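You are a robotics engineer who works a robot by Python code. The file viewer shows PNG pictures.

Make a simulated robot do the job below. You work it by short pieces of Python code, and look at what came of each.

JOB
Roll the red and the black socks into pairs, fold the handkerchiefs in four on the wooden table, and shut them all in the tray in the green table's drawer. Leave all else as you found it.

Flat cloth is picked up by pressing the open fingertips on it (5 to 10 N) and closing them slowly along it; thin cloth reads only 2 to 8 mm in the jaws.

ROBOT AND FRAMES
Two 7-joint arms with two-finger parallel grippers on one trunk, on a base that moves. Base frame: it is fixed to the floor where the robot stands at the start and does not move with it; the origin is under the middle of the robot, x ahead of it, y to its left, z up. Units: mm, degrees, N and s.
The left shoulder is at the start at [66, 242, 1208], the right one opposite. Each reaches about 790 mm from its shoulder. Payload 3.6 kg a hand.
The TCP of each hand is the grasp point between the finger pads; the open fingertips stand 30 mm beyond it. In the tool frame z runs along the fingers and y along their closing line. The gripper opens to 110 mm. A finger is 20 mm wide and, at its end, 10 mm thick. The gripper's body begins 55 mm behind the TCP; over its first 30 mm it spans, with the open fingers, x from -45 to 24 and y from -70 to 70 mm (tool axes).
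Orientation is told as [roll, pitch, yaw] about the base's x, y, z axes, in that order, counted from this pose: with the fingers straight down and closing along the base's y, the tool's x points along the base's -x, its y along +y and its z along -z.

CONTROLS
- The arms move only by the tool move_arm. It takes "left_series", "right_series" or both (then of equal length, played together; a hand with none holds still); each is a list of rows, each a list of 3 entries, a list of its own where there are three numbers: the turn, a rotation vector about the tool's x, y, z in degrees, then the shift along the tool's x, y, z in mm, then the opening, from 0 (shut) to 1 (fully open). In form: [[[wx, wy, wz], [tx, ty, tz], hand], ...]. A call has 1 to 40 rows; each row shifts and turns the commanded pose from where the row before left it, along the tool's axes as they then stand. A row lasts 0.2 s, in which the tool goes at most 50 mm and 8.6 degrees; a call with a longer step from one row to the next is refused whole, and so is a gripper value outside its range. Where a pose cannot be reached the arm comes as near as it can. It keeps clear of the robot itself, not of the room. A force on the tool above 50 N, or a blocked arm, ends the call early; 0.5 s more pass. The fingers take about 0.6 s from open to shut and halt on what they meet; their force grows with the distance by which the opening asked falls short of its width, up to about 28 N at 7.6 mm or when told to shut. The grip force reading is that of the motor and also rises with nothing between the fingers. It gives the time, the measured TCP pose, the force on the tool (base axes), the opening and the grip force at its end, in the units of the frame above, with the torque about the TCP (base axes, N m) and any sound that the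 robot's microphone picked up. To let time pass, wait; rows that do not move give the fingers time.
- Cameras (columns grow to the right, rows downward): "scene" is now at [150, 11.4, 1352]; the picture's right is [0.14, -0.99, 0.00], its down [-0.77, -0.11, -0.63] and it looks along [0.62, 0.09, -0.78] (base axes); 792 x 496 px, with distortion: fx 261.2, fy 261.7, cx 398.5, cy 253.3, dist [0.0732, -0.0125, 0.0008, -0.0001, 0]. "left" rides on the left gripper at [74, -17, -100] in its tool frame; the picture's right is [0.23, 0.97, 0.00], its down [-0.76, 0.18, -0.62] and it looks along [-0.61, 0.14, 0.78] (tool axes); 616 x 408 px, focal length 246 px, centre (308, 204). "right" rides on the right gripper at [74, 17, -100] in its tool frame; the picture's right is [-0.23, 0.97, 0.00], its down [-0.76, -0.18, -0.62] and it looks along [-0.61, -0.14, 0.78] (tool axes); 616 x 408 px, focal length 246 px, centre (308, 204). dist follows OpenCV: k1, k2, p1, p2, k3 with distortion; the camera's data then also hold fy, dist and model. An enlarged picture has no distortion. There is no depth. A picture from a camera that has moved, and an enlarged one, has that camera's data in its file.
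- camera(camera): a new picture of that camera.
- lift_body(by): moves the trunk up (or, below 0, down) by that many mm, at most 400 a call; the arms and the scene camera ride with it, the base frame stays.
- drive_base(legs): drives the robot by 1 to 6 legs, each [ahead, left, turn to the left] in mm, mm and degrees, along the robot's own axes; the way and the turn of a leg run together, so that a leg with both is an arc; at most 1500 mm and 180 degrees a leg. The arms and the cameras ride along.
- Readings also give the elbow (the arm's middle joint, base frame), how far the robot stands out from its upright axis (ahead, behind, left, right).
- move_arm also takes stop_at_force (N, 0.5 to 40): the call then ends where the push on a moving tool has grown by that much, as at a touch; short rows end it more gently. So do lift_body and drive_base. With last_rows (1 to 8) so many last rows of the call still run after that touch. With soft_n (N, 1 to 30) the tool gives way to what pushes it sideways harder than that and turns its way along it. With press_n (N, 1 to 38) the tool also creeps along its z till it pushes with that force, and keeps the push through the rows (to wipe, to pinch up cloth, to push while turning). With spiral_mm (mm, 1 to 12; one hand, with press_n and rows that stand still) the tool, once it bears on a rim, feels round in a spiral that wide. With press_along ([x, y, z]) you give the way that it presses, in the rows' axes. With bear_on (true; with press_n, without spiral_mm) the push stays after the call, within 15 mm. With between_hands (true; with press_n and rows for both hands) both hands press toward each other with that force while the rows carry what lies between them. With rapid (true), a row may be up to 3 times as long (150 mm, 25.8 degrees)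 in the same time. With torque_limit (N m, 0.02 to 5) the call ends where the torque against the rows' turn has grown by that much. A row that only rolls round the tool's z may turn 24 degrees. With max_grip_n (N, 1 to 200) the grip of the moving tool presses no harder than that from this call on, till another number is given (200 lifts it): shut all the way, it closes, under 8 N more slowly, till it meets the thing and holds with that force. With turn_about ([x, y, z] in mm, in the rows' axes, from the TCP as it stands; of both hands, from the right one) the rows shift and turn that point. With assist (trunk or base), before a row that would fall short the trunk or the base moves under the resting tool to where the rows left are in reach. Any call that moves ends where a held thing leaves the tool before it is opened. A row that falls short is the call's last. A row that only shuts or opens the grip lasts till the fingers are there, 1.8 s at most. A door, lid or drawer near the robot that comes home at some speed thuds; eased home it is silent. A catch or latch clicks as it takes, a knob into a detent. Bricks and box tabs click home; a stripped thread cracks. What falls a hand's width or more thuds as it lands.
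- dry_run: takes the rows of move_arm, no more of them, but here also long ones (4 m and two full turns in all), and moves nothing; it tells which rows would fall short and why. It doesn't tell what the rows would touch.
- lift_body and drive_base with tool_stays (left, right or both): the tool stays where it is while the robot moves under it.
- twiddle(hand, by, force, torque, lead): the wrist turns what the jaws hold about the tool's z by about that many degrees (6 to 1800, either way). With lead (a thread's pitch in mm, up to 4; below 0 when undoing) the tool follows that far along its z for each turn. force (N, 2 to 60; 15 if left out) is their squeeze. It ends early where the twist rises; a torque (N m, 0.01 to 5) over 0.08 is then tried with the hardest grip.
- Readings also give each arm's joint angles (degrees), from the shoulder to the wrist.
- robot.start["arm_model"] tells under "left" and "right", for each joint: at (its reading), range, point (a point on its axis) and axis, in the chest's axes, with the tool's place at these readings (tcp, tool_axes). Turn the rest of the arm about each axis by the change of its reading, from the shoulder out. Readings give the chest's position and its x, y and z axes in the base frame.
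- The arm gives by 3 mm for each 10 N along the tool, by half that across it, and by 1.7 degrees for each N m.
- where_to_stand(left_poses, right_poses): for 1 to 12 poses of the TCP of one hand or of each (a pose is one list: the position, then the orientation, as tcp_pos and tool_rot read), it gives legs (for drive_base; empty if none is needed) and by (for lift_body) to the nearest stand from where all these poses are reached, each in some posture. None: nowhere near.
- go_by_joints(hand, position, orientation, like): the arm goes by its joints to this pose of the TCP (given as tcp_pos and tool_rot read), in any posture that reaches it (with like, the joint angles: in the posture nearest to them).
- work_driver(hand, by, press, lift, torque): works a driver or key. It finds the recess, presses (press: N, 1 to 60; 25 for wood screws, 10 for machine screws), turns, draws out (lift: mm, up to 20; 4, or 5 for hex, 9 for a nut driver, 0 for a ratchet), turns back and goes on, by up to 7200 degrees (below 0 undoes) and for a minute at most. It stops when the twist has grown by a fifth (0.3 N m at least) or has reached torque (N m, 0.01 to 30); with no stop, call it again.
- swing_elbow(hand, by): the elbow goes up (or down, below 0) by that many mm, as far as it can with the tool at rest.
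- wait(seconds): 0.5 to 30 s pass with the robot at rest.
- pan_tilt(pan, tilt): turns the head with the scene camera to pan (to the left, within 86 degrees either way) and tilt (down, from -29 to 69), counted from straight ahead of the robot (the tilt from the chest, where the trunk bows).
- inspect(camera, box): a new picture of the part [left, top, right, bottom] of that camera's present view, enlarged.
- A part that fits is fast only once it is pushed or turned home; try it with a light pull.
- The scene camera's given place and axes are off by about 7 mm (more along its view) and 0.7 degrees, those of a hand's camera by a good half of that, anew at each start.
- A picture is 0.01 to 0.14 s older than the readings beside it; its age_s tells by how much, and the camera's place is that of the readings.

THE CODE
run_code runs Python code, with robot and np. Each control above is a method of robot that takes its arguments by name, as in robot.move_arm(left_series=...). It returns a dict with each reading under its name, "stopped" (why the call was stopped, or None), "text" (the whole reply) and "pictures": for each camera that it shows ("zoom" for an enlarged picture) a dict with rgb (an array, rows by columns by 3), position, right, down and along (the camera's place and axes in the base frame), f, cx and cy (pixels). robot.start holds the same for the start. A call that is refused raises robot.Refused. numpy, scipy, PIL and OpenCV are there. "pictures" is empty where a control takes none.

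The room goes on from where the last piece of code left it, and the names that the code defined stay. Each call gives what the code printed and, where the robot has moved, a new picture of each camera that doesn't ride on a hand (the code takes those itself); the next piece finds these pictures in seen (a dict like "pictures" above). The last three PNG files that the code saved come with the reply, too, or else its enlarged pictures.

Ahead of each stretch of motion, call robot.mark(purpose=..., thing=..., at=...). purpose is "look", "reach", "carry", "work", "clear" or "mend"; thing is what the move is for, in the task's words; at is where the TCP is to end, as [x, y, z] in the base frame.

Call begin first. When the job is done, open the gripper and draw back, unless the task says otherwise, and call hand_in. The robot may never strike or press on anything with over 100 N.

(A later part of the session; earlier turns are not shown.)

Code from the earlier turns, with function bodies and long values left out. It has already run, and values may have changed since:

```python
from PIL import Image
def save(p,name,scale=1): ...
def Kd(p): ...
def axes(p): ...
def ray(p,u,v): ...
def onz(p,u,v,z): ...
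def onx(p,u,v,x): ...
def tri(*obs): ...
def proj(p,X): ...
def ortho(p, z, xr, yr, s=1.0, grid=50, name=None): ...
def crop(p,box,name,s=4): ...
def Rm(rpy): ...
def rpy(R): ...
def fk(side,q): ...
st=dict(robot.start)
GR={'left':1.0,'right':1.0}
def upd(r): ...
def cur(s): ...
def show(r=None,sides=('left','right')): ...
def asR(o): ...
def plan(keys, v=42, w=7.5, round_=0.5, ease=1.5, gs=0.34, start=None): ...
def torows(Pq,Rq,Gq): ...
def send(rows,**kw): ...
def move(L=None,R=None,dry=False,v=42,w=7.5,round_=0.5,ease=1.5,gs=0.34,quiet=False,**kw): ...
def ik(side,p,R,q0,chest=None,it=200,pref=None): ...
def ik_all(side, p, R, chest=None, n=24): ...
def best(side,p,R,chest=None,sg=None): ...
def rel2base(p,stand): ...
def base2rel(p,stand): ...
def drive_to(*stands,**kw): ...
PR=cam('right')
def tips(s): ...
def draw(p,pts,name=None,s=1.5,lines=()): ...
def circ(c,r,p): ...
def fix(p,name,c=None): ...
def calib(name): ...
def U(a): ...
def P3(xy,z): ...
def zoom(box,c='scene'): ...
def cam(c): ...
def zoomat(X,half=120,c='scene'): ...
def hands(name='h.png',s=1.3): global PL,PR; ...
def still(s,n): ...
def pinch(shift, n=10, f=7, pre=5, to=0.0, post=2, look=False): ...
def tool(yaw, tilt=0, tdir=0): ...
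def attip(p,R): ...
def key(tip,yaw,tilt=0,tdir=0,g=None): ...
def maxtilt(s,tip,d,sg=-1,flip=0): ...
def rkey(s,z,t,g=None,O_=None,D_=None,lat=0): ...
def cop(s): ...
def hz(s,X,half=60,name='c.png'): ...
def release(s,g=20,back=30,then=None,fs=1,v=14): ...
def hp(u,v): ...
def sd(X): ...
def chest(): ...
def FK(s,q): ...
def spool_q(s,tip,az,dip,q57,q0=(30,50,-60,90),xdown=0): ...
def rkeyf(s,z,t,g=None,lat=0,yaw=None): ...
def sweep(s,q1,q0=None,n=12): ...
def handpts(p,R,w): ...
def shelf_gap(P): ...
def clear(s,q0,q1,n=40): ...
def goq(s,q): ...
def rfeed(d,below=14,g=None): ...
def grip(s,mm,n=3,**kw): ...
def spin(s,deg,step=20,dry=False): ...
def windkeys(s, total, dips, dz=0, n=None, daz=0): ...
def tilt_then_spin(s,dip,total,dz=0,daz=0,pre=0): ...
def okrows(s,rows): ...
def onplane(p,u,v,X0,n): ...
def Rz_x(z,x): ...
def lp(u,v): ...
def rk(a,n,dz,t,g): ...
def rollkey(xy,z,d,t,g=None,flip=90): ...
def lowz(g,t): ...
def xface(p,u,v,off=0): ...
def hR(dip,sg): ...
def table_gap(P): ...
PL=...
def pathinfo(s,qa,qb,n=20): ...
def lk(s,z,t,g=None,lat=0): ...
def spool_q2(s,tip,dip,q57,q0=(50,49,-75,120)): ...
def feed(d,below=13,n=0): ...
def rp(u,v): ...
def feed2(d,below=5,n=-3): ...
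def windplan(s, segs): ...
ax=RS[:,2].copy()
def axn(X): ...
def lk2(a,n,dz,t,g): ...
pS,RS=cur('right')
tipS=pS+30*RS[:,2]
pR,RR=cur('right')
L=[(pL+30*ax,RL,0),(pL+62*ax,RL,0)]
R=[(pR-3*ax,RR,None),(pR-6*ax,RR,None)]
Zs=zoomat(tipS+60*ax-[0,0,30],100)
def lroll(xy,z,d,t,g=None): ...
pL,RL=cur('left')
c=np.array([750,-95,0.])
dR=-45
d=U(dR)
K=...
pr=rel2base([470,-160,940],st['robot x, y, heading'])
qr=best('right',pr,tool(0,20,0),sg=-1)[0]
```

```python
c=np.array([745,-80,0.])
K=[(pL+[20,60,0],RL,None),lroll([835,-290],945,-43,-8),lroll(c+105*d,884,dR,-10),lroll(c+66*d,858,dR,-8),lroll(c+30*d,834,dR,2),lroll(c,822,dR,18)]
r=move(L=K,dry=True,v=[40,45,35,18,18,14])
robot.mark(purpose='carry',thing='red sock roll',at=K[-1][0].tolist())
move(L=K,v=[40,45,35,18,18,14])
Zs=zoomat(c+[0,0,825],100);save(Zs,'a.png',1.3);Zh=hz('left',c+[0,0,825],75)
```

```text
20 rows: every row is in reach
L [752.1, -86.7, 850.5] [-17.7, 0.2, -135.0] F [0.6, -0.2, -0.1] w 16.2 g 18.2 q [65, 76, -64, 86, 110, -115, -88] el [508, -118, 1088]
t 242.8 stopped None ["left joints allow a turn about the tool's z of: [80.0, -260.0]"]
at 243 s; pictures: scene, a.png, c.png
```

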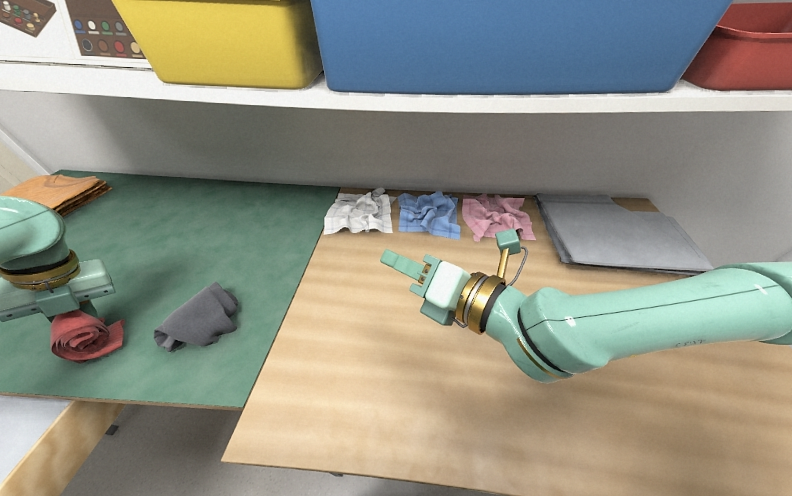

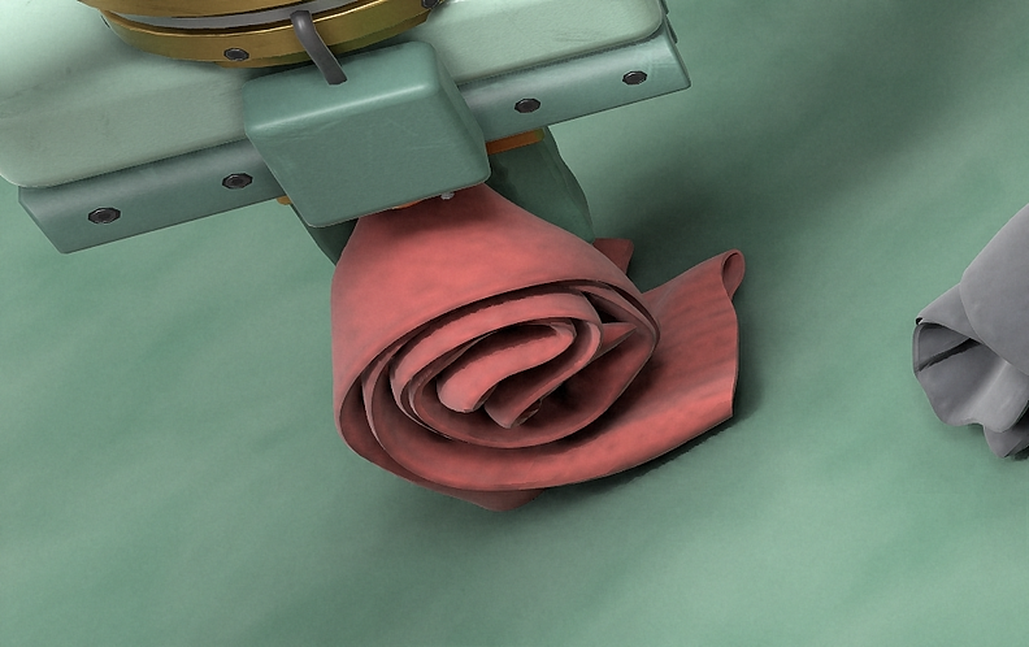

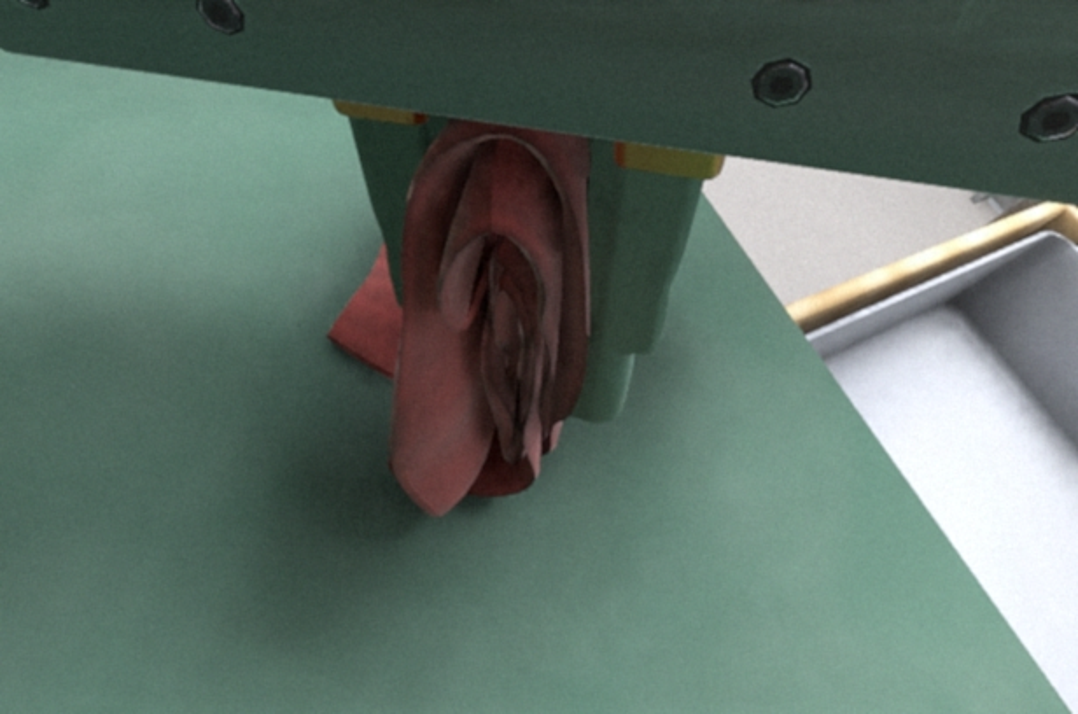

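```python
GR['left']=14/110
K=[lroll(c+3*d,819,dR,18,24),lroll(c+20*d,823,dR,12,64),lroll(c+20*d,830,dR,6,92),lroll(c+20*d,895,dR,4,96)]
robot.mark(purpose='clear',thing='red sock roll',at=K[-1][0].tolist())
move(L=K,v=[5,9,10,28],gs=0.11)
Zs=zoomat(c+[0,0,825],100);save(Zs,'a.png',1.3);Zh=hz('left',c+[0,0,825],75)
```

```text
L [761.1, -95.9, 925.1] [-4.5, -0.3, -135.2] F [0.2, 0.1, -0.6] w 95.5 g 0.1 q [68, 83, -57, 89, 122, -115, -92] el [482, -108, 1116]
t 245.5 stopped None ["left joints allow a turn about the tool's z of: [80.0, -260.0]"]
at 246 s; pictures: scene, a.png, c.png
```

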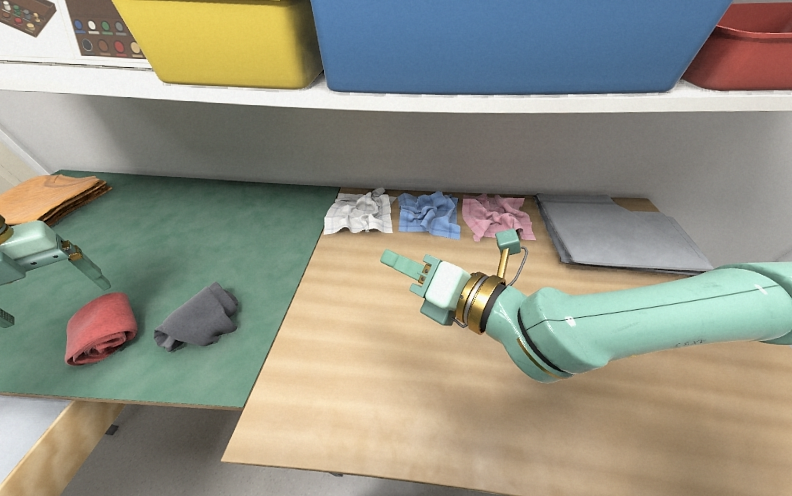

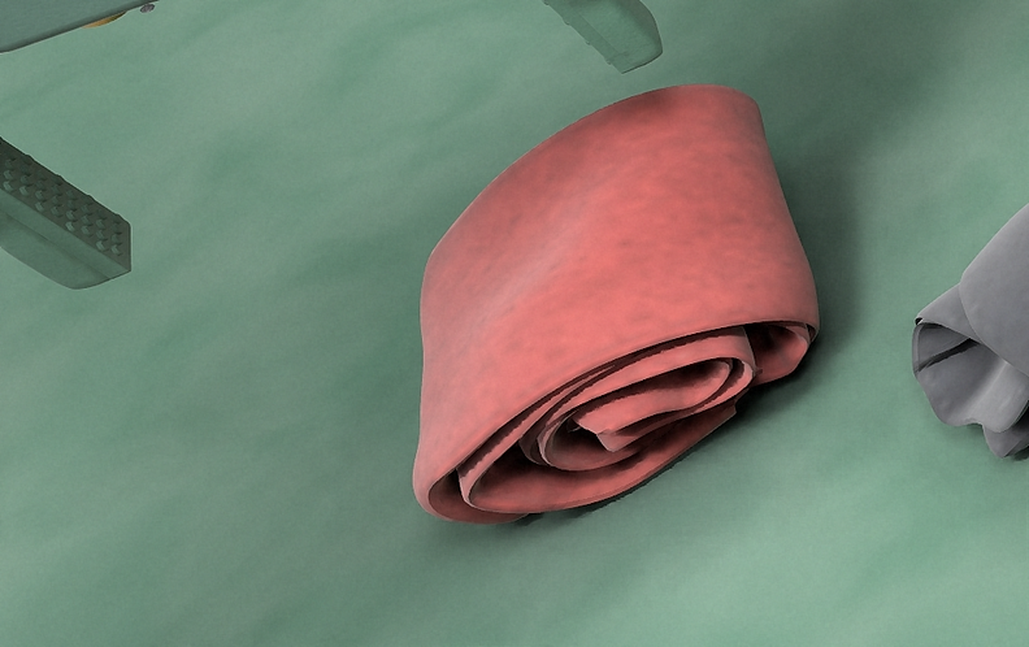

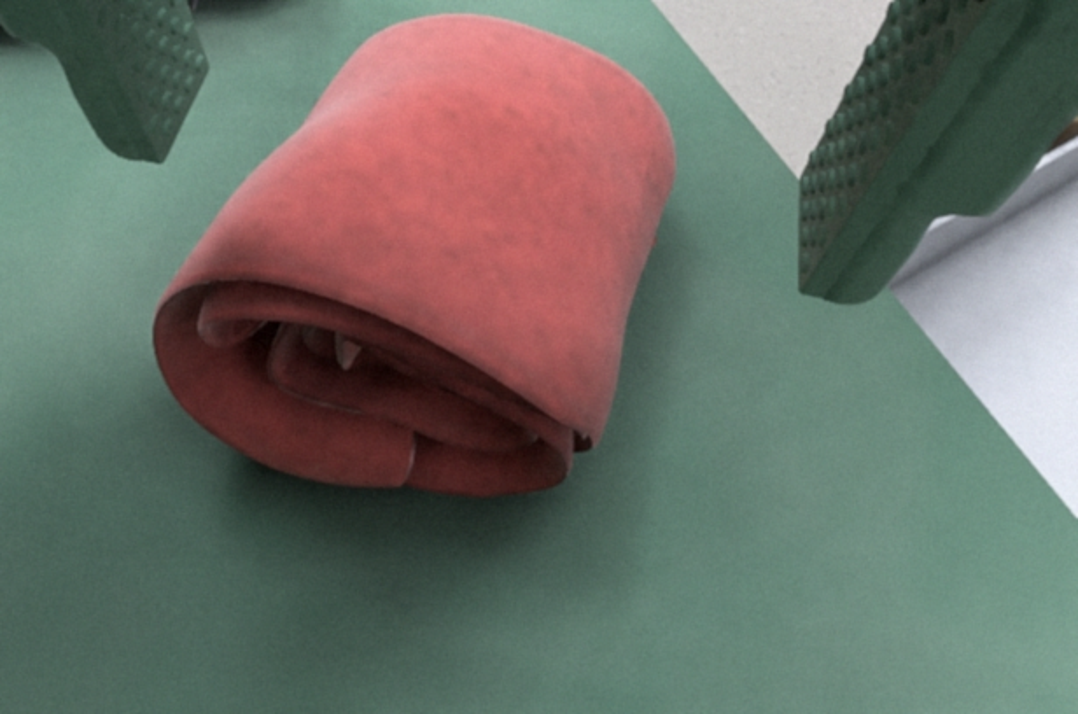

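```python
Zw=zoom([315,180,405,240]);save(Zw,'a.png',1.6)
ortho(Zw,803,(990,1260),(-660,-400),3.5,20,'b.png')
for t in (25,35,45):
    for s,p in (('left',[1042,-470,802]),('right',[1045,-600,802])):
        R_=tool(0,t,0);W_=np.array(p)-220*R_[:,2];sh=FK(s,st[s+'_joint angles'])[2][1];print(t,s,np.linalg.norm(W_-sh).round())
```

```text
25 left 548.0
25 right 624.0
35 left 522.0
35 right 601.0
45 left 502.0
45 right 584.0
at 246 s; pictures: a.png, b.png
```

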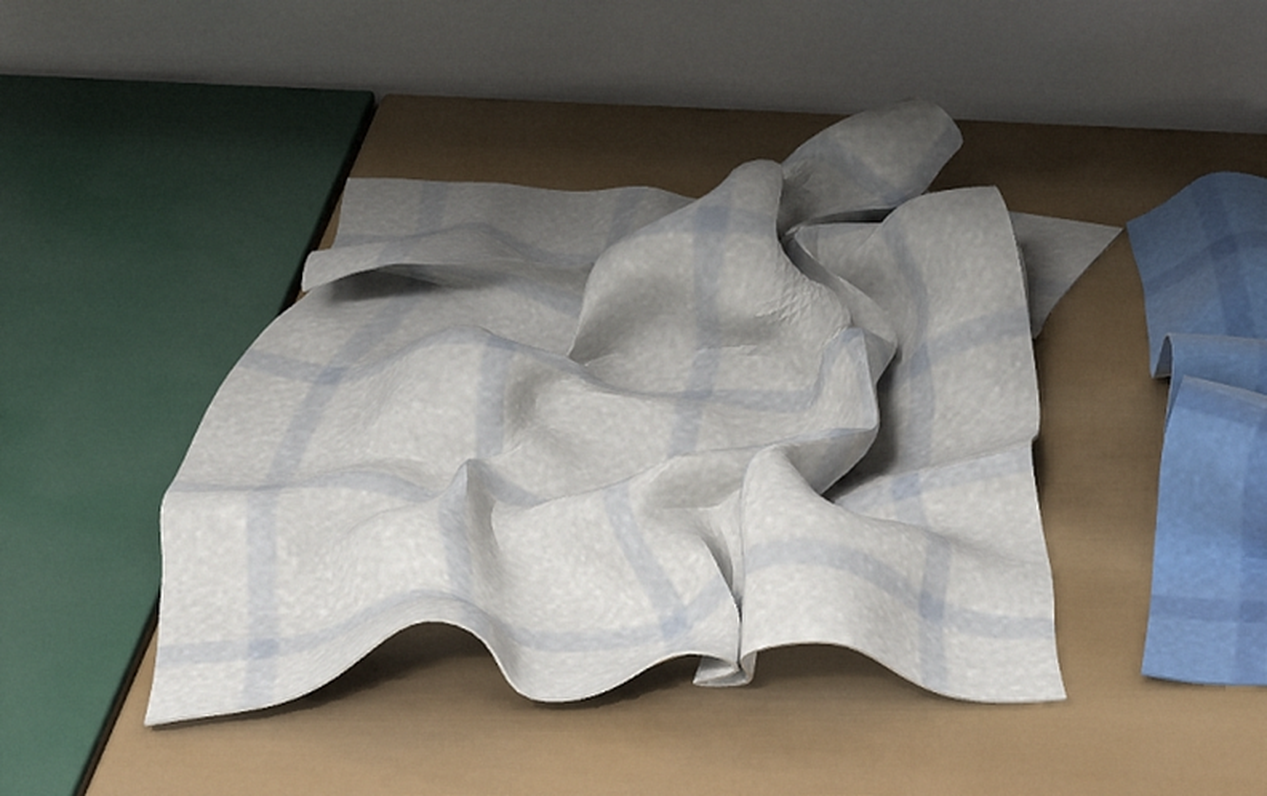

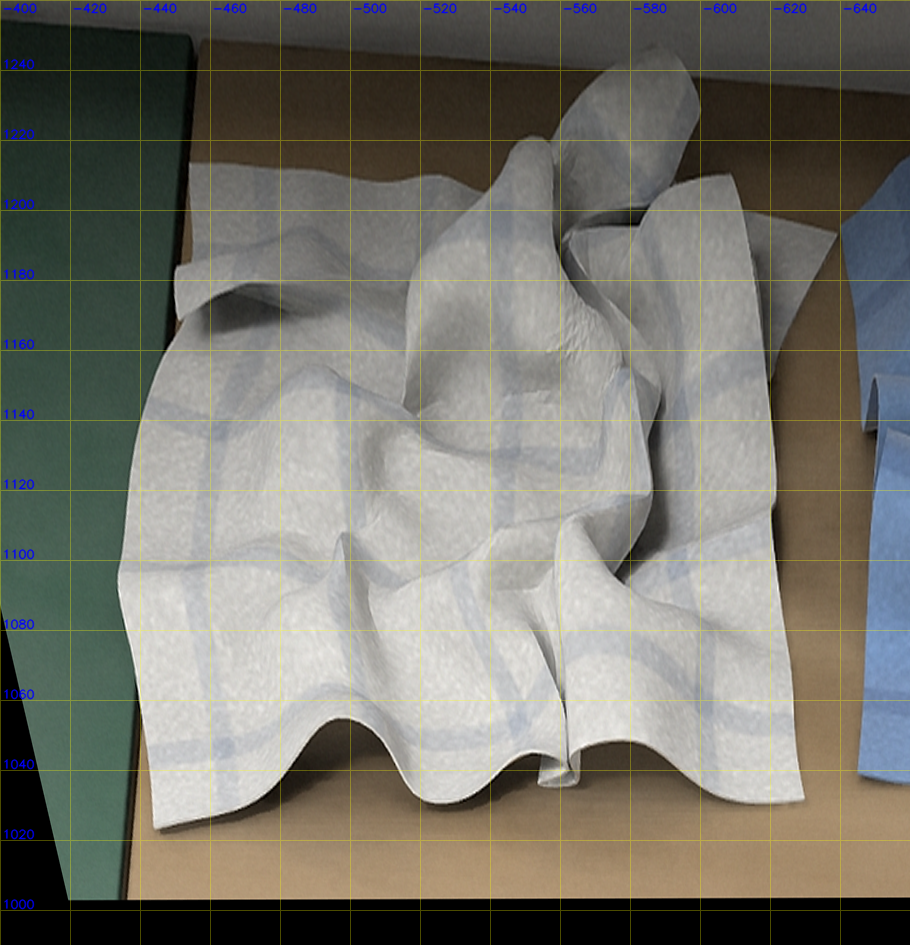

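```python
def hR_(az,t): return tool(az+180,t,az)
def hk(c,az,t,g=None):
    # c: the lowest fingertip edge's middle
    R_=hR_(az,t);return (np.array(c,float)+10*R_[:,0]-30*R_[:,2],R_,g)
def ctc(s):
    p,R_=cur(s);return p-10*R_[:,0]+30*R_[:,2]
CL=np.array([1027,-443,0.]);CR=np.array([1036,-630,0.])
gL=CL+21*U(-42);gR=CR+21*U(46)
for s,g,az in (('left',gL,-40),('right',gR,38)):
    k=hk(P3(g,802),az,40);o=ik_all(s,k[0],k[1]);print(s,[x[0].round().astype(int).tolist() for x in o if x[0][5]<0 and -100<x[0][2]<-50][::3])
kr=hk([900,-730,880],38,35);qr=best('right',kr[0],kr[1],sg=-1)[0];print(qr.round(),pathinfo('right',np.array(st['right_joint angles']),qr))
print(max(handpts(*FK('right',np.array(st['right_joint angles'])*(1-t)+qr*t)[:2],13)[:,1].max() for t in np.linspace(0,1,30)))
```

```text
left [[85, 34, -93, 62, 107, -40, 171]]
right [[71, -6, -50, 40, 58, -59, -169], [75, -3, -64, 40, 67, -54, -165], [80, -1, -78, 40, 77, -49, -163], [85, -1, -92, 40, 87, -43, -162]]
[  77.   35.  -72.  107.   77.  -81. -126.] zmin 870 ymin -851 shelf 86 dev 49 end [ 892.7 -735.9  910.7]
-568.2538532244332
at 246 s; pictures: none, as the robot has not moved
```

```python
def hR_(az,t): return tool(az,t,az)
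def hk(c,az,t,g=None):
    R_=hR_(az,t);return (np.array(c,float)-10*R_[:,0]-30*R_[:,2],R_,g)
def ctc(s):
    p,R_=cur(s);return p+10*R_[:,0]+30*R_[:,2]
kr=hk([880,-740,890],34,35);qr=best('right',kr[0],kr[1],sg=-1)[0];print(qr.round(),pathinfo('right',np.array(st['right_joint angles']),qr))
robot.mark(purpose='reach',thing='white handkerchief',at=hk(P3(gR,802),38,40)[0].tolist())
goq('right',qr)
L=[key([790,-220,905],-100,5,-40,60),hk([880,-340,880],-55,25,34),hk(P3(gL,840)-50*U(-40),-40,40,28),hk(P3(gL,812),-40,40,28)]
R=[(None,None,20),hk([930,-705,868],36,38,28),hk(P3(gR,840)-50*U(38),38,40,28),hk(P3(gR,812),38,40,28)]
r=move(L,R,dry=True,w=8.4,v=[42,42,35,20])
if 'every' in r['text']:
    move(L,R,w=8.4,v=[42,42,35,20]);hands();save(zoomat([1060,-540,805],80),'a.png',1.5)
```

```text
[ 76.  38. -72. 114.  77. -85.  64.] zmin 879 ymin -850 shelf 109 dev 47 end [ 872.5 -745.4  920.8]
R [872.7, -745.4, 921.2] [0.1, -35.0, 33.8] F [-0.2, 0.0, -0.1] w 12.8 g 0.1 q [76, 38, -71, 114, 77, -86, 64] el [663, -1067, 1034]
t 249.0 stopped None []
19 rows: every row is in reach
L [1034.5, -448.2, 842.5] [-0.1, -40.3, -39.7] F [-0.3, -0.3, -0.1] w 28.5 g 0.0 q [70, 32, -59, 63, 89, -59, -4] el [667, -273, 1005]
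R [1040.4, -621.6, 841.4] [-0.1, -39.8, 38.2] F [-0.1, 0.0, 0.0] w 26.8 g 0.1 q [78, -1, -69, 43, 71, -54, 18] el [710, -864, 1021]
t 253.3 stopped None ["left joints allow a turn about the tool's z of: [160.0, -170.0]", "right joints allow a turn about the tool's z of: [160.0, -190.0]"]
at 253 s; pictures: scene, h.png, a.png
```

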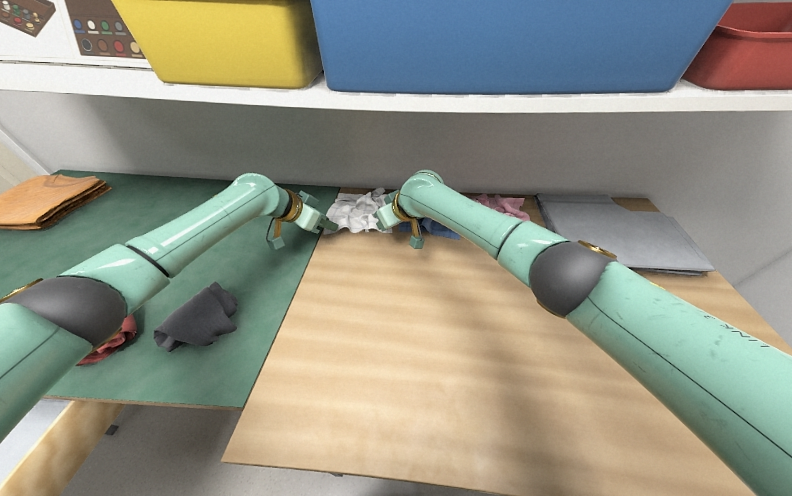

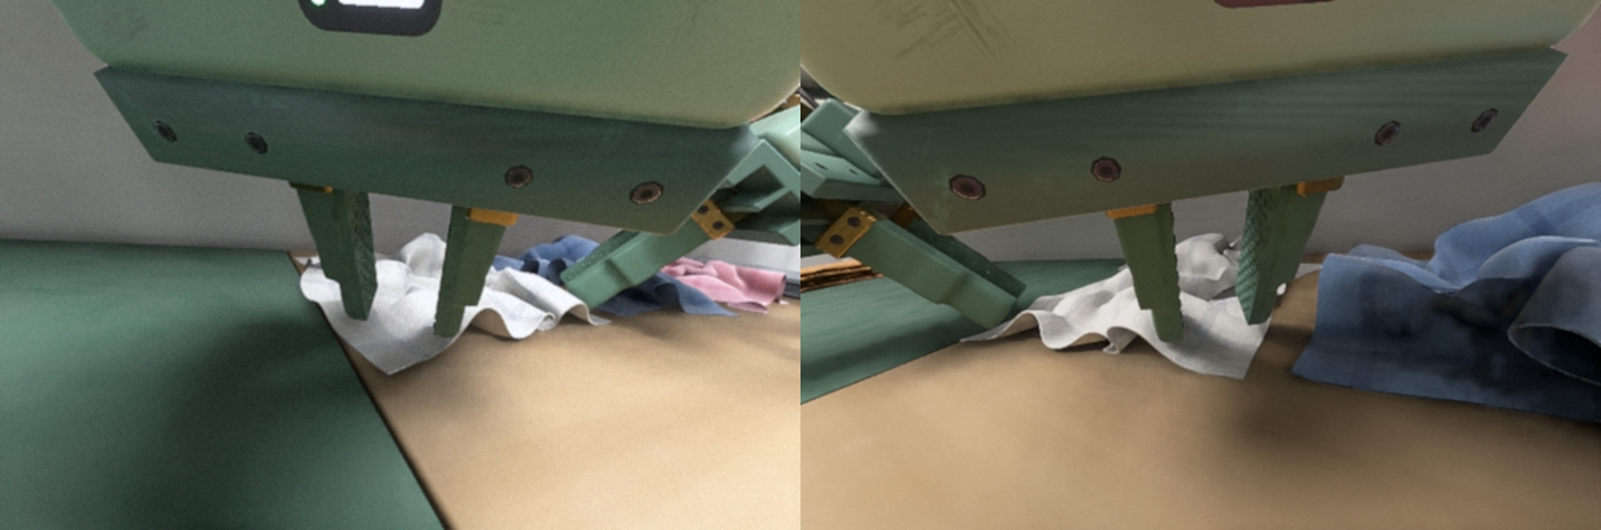

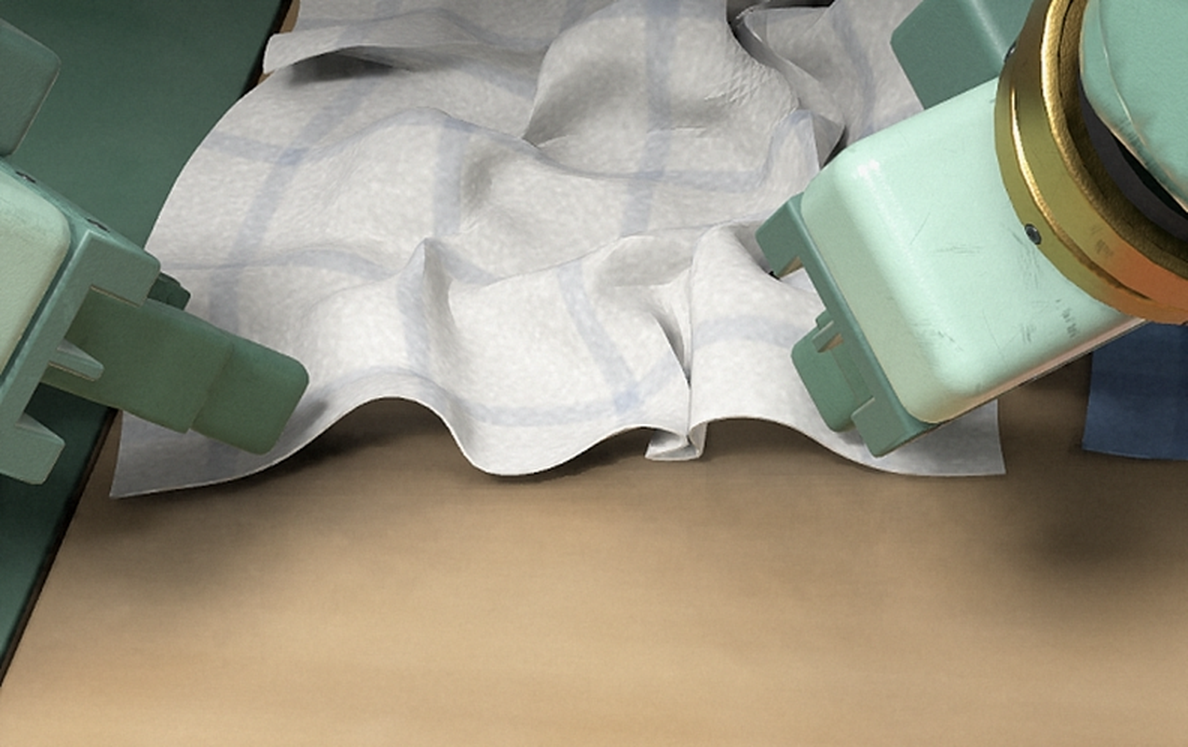

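```python
def lp(u,v): return (PL,615-u/1.3,407-v/1.3)
print(onz(*lp(391,375),801.5),onz(*rp(1244,378),801.5),ctc('left'),ctc('right'))
def landing(s,z=801.5):
    p,R_=cur(s);w=st[s+'_width']/2
    P=np.array([p+R_@np.array([10,y,30]) for y in (-w-9,-w,w,w+9)]);P[:,2]=z;return P
def showland(name='a.png',z=801.5):
    ims=[]
    for s in ('left','right'):
        P=landing(s,z);zz=zoomat(P.mean(0)+[0,0,8],35,s);ims.append(draw(zz,P,s=1.3)[::-1,::-1])
    h=min(i.shape[0] for i in ims);Image.fromarray(np.hstack([i[:h] for i in ims])).save(name)
showland()
```

```text
[1027.  -445.1  801.5] [1036.1 -631.5  801.5] [1043.5 -455.8  813.2] [1049.5 -614.5  812. ]
at 253 s; pictures: a.png
```

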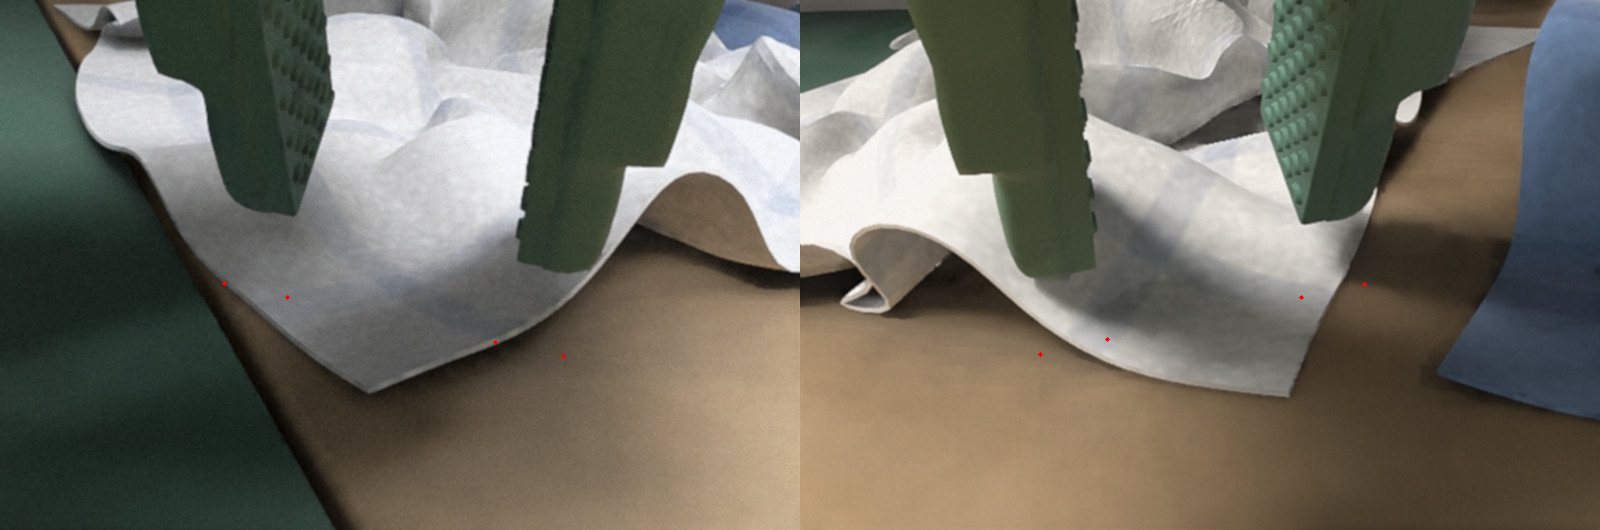

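```python
def down_along(t): return [float(np.sin(np.radians(t))),0.0,float(np.cos(np.radians(t)))]
def hpinch(sides,t,f=6,n=7,pre=5,shift=None):
    pa=down_along(t)
    if pre:
        r=send({s:still(s,pre) for s in sides},press_n=f,press_along=pa);show(r,sides)
    sh=shift or {s:0.001 for s in sides}
    rows={s:[[[0,0,0],[0,sh[s]/n,0],GR[s]*(1-(i+1)/n)] for i in range(n)]+[[[0,0,0],[0,0,0],0]]*2 for s in sides}
    r=send(rows,press_n=f,press_along=pa);show(r,sides);return r
gL=np.array([1046.5,-461,0]);gR=np.array([1053,-612,0])
move([hk(P3(gL,806),-40,40,28)],[hk(P3(gR,806),38,40,28)],v=10)
hpinch(('left','right'),40)
print(ctc('left'),ctc('right'))
showland();save(zoomat([1060,-540,805],80),'b.png',1.3)
```

```text
L [1037.8, -453.9, 835.3] [0.4, -40.0, -40.4] F [0.0, -0.2, -0.4] w 28.5 g 0.1 q [70, 30, -59, 61, 89, -59, -5] el [671, -280, 1003]
R [1044.2, -619.6, 835.1] [0.0, -40.2, 38.1] F [-0.1, 0.2, -0.1] w 26.8 g 0.1 q [77, -3, -68, 39, 71, -52, 15] el [709, -855, 1021]
t 254.2 stopped None ["left joints allow a turn about the tool's z of: [160.0, -170.0]", "right joints allow a turn about the tool's z of: [160.0, -190.0]"]
L [1037.7, -453.8, 833.5] [0.3, -40.4, -40.3] F [-0.8, 0.6, 8.0] w 28.5 g 0.1 q [70, 30, -59, 60, 89, -58, -6] el [670, -282, 1001]
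R [1043.7, -619.4, 831.8] [-0.1, -40.6, 38.2] F [1.3, 0.0, 5.8] w 26.8 g 0.0 q [77, -3, -68, 38, 71, -51, 14] el [708, -853, 1020]
t 255.4 stopped None ["left joints allow a turn about the tool's z of: [160.0, -180.0]", "right joints allow a turn about the tool's z of: [170.0, -180.0]"]
L [1037.5, -453.9, 833.5] [0.0, -40.4, -40.1] F [-0.7, 0.0, 5.2] w 1.8 g 27.9 q [70, 30, -59, 60, 89, -58, -6] el [670, -282, 1001]
R [1043.7, -619.0, 831.9] [0.0, -40.2, 37.8] F [-1.1, -0.4, 5.3] w 1.8 g 27.9 q [77, -4, -68, 38, 70, -52, 14] el [708, -851, 1021]
t 259.4 stopped None ["left joints allow a turn about the tool's z of: [160.0, -170.0]", "right joints allow a turn about the tool's z of: [170.0, -180.0]"]
[1046.5 -461.5  804.2] [1053.  -611.8  802.5]
at 259 s; pictures: scene, a.png, b.png
```

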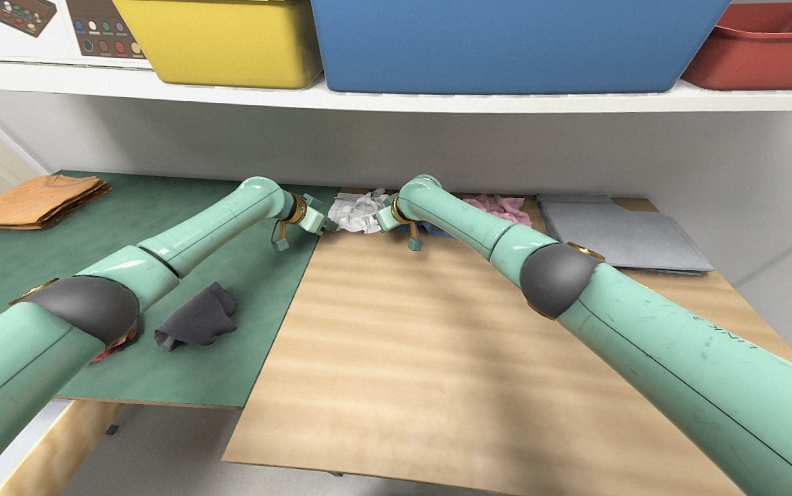

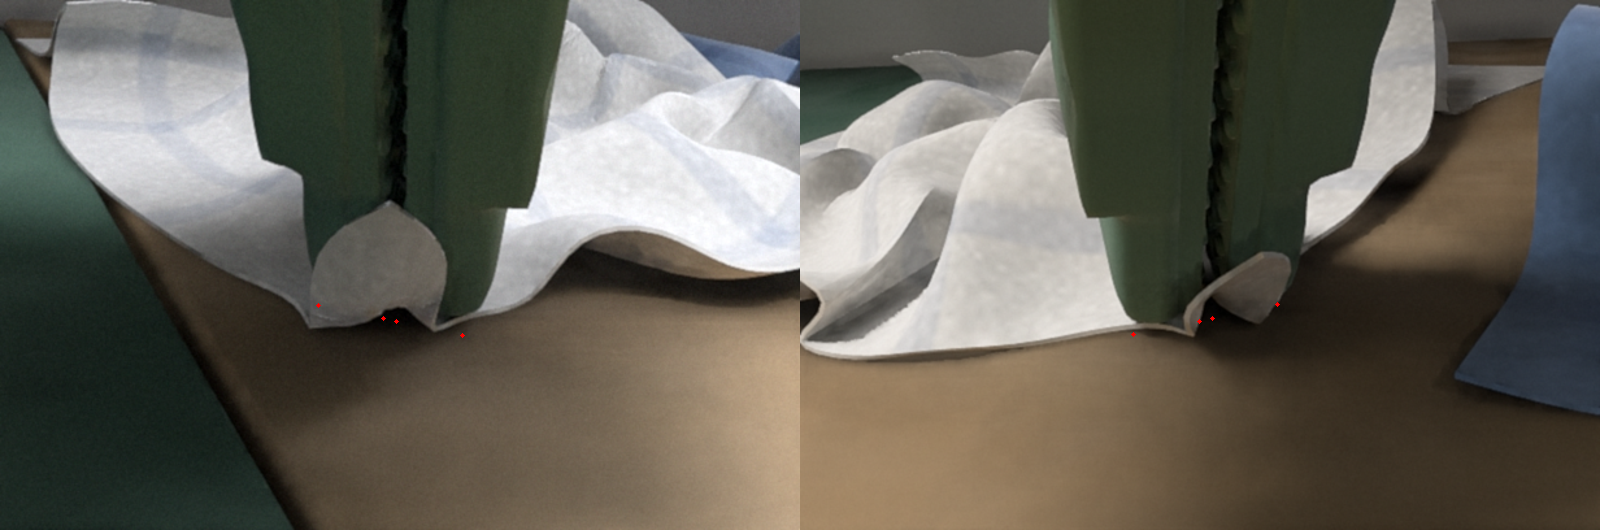

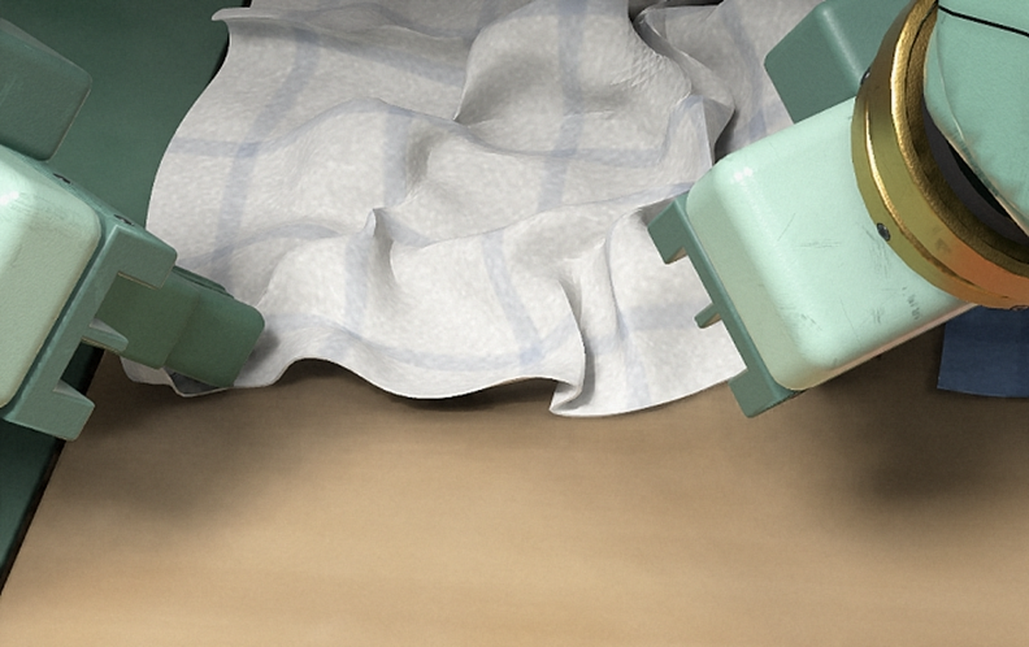

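```python
hands('h.png')
p=cam('scene'); save(p,'s.png',1.5)
```

```text
at 259 s; pictures: h.png, s.png
```

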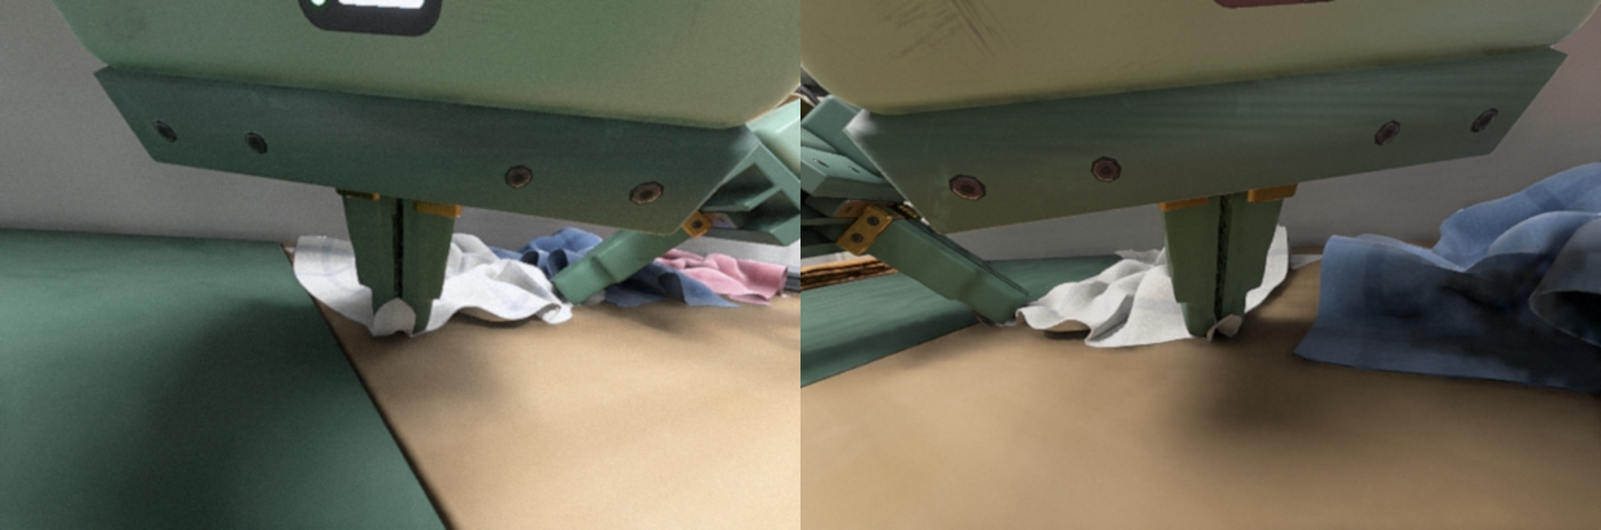

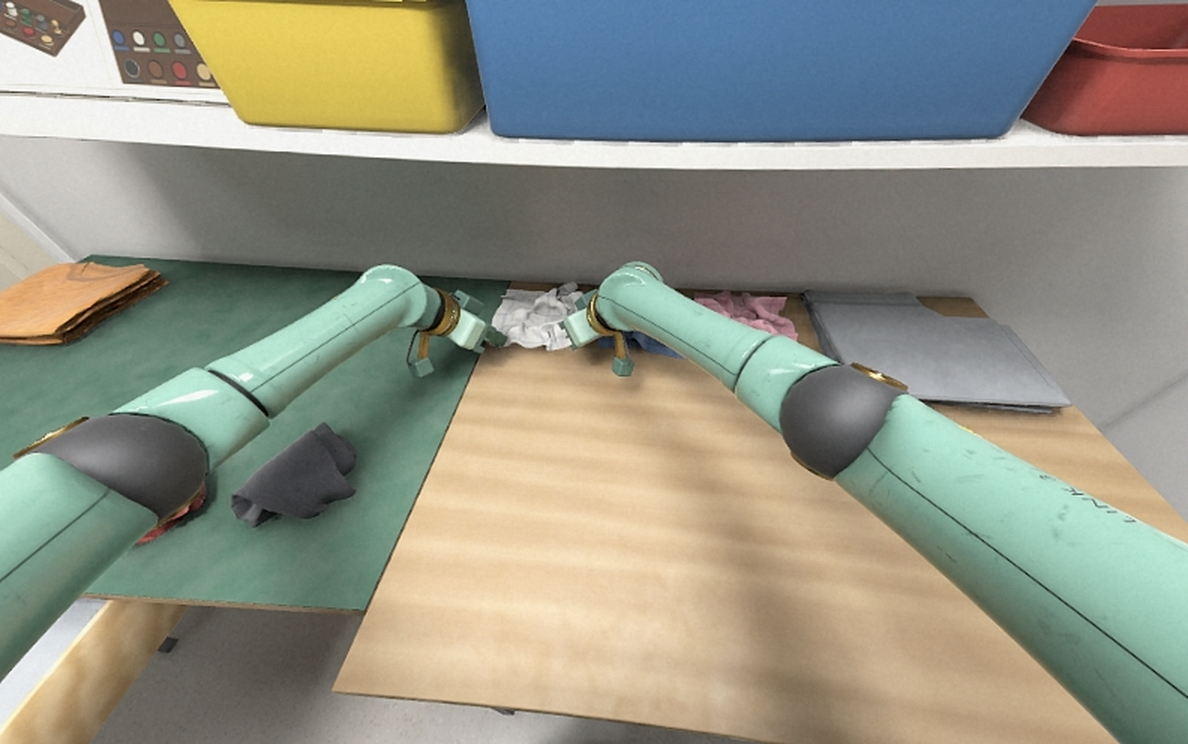

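```python
Lk=[hk((1038,-461,826),-40,40),hk((950,-465,868),-40,40),hk((850,-473,955),-40,38),hk((800,-474,1050),-40,35)]
Rk=[hk((1044,-613,826),38,40),hk((952,-628,868),39,40),hk((850,-643,955),40,38),hk((800,-648,1050),40,35)]
r=move(L=Lk,R=Rk,dry=True,v=30)
if 'short' not in r['text'] or 'no row' in r['text'].lower() or 'all rows' in r['text'].lower():
    robot.mark(purpose='carry',thing='white handkerchief',at=Lk[-1][0].tolist())
    r=move(L=Lk,R=Rk,v=30)
    print(ctc('left'),ctc('right'))
    hands('h.png')
```

```text
14 rows: every row is in reach
L [794.2, -470.0, 1077.0] [0.2, -34.6, -40.2] F [-0.3, -0.1, -0.4] w 1.8 g 27.9 q [92, 60, -58, 130, 115, -97, 59] el [599, -157, 1124]
R [793.4, -655.0, 1077.3] [-0.3, -35.1, 40.2] F [0.0, 0.2, -0.3] w 1.8 g 28.3 q [100, 24, -69, 120, 104, -106, 87] el [717, -999, 1140]
t 262.6 stopped None ["left joints allow a turn about the tool's z of: [260.0, -120.0]", "right joints allow a turn about the tool's z of: [90.0, -280.0]"]
[ 801.  -475.6 1046.6] [ 800.4 -649.3 1047. ]
at 263 s; pictures: scene, h.png
```

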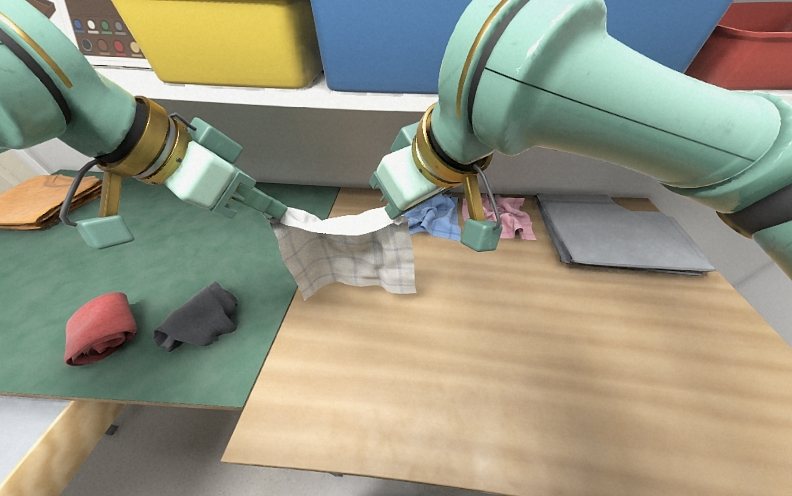

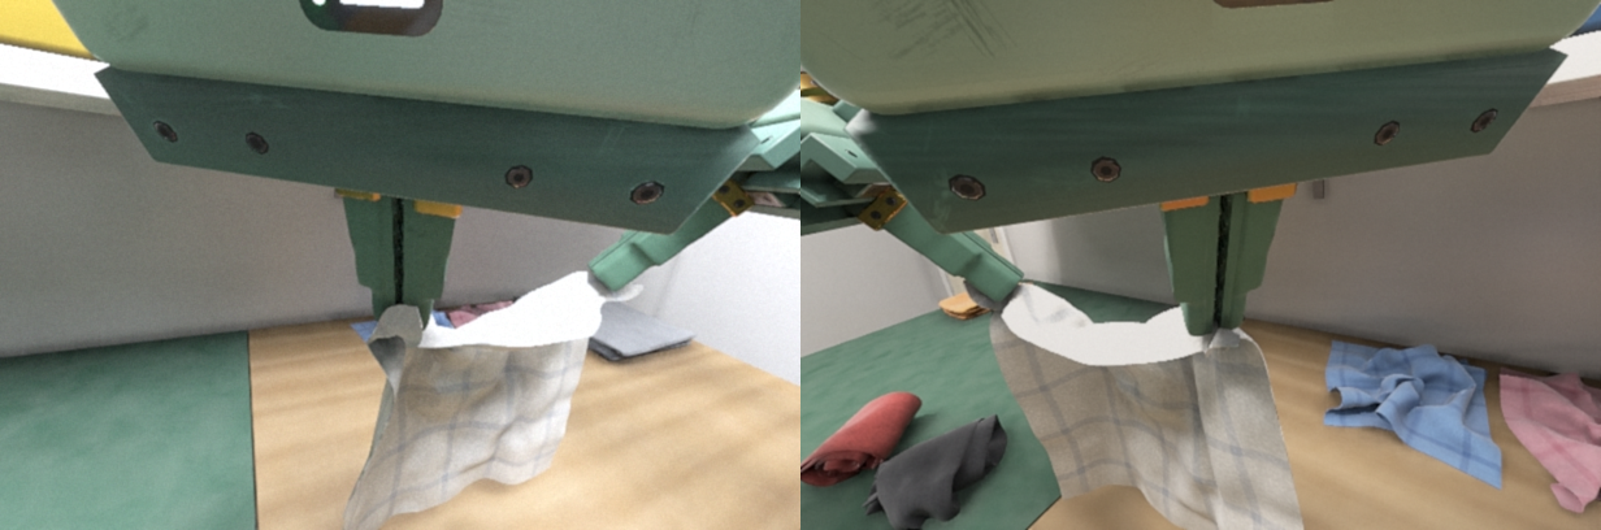

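```python
Z=zoom([240,180,450,312]);save(Z,'z.png',1.5)
print(Z['rgb'].shape,Z['position'])
save(PL,'l.png',1.8);save(PR,'r.png',1.8)
```

```text
(498, 792, 3) [ 511.4 -652.8 1285.8]
at 265 s; pictures: z.png, l.png, r.png
```

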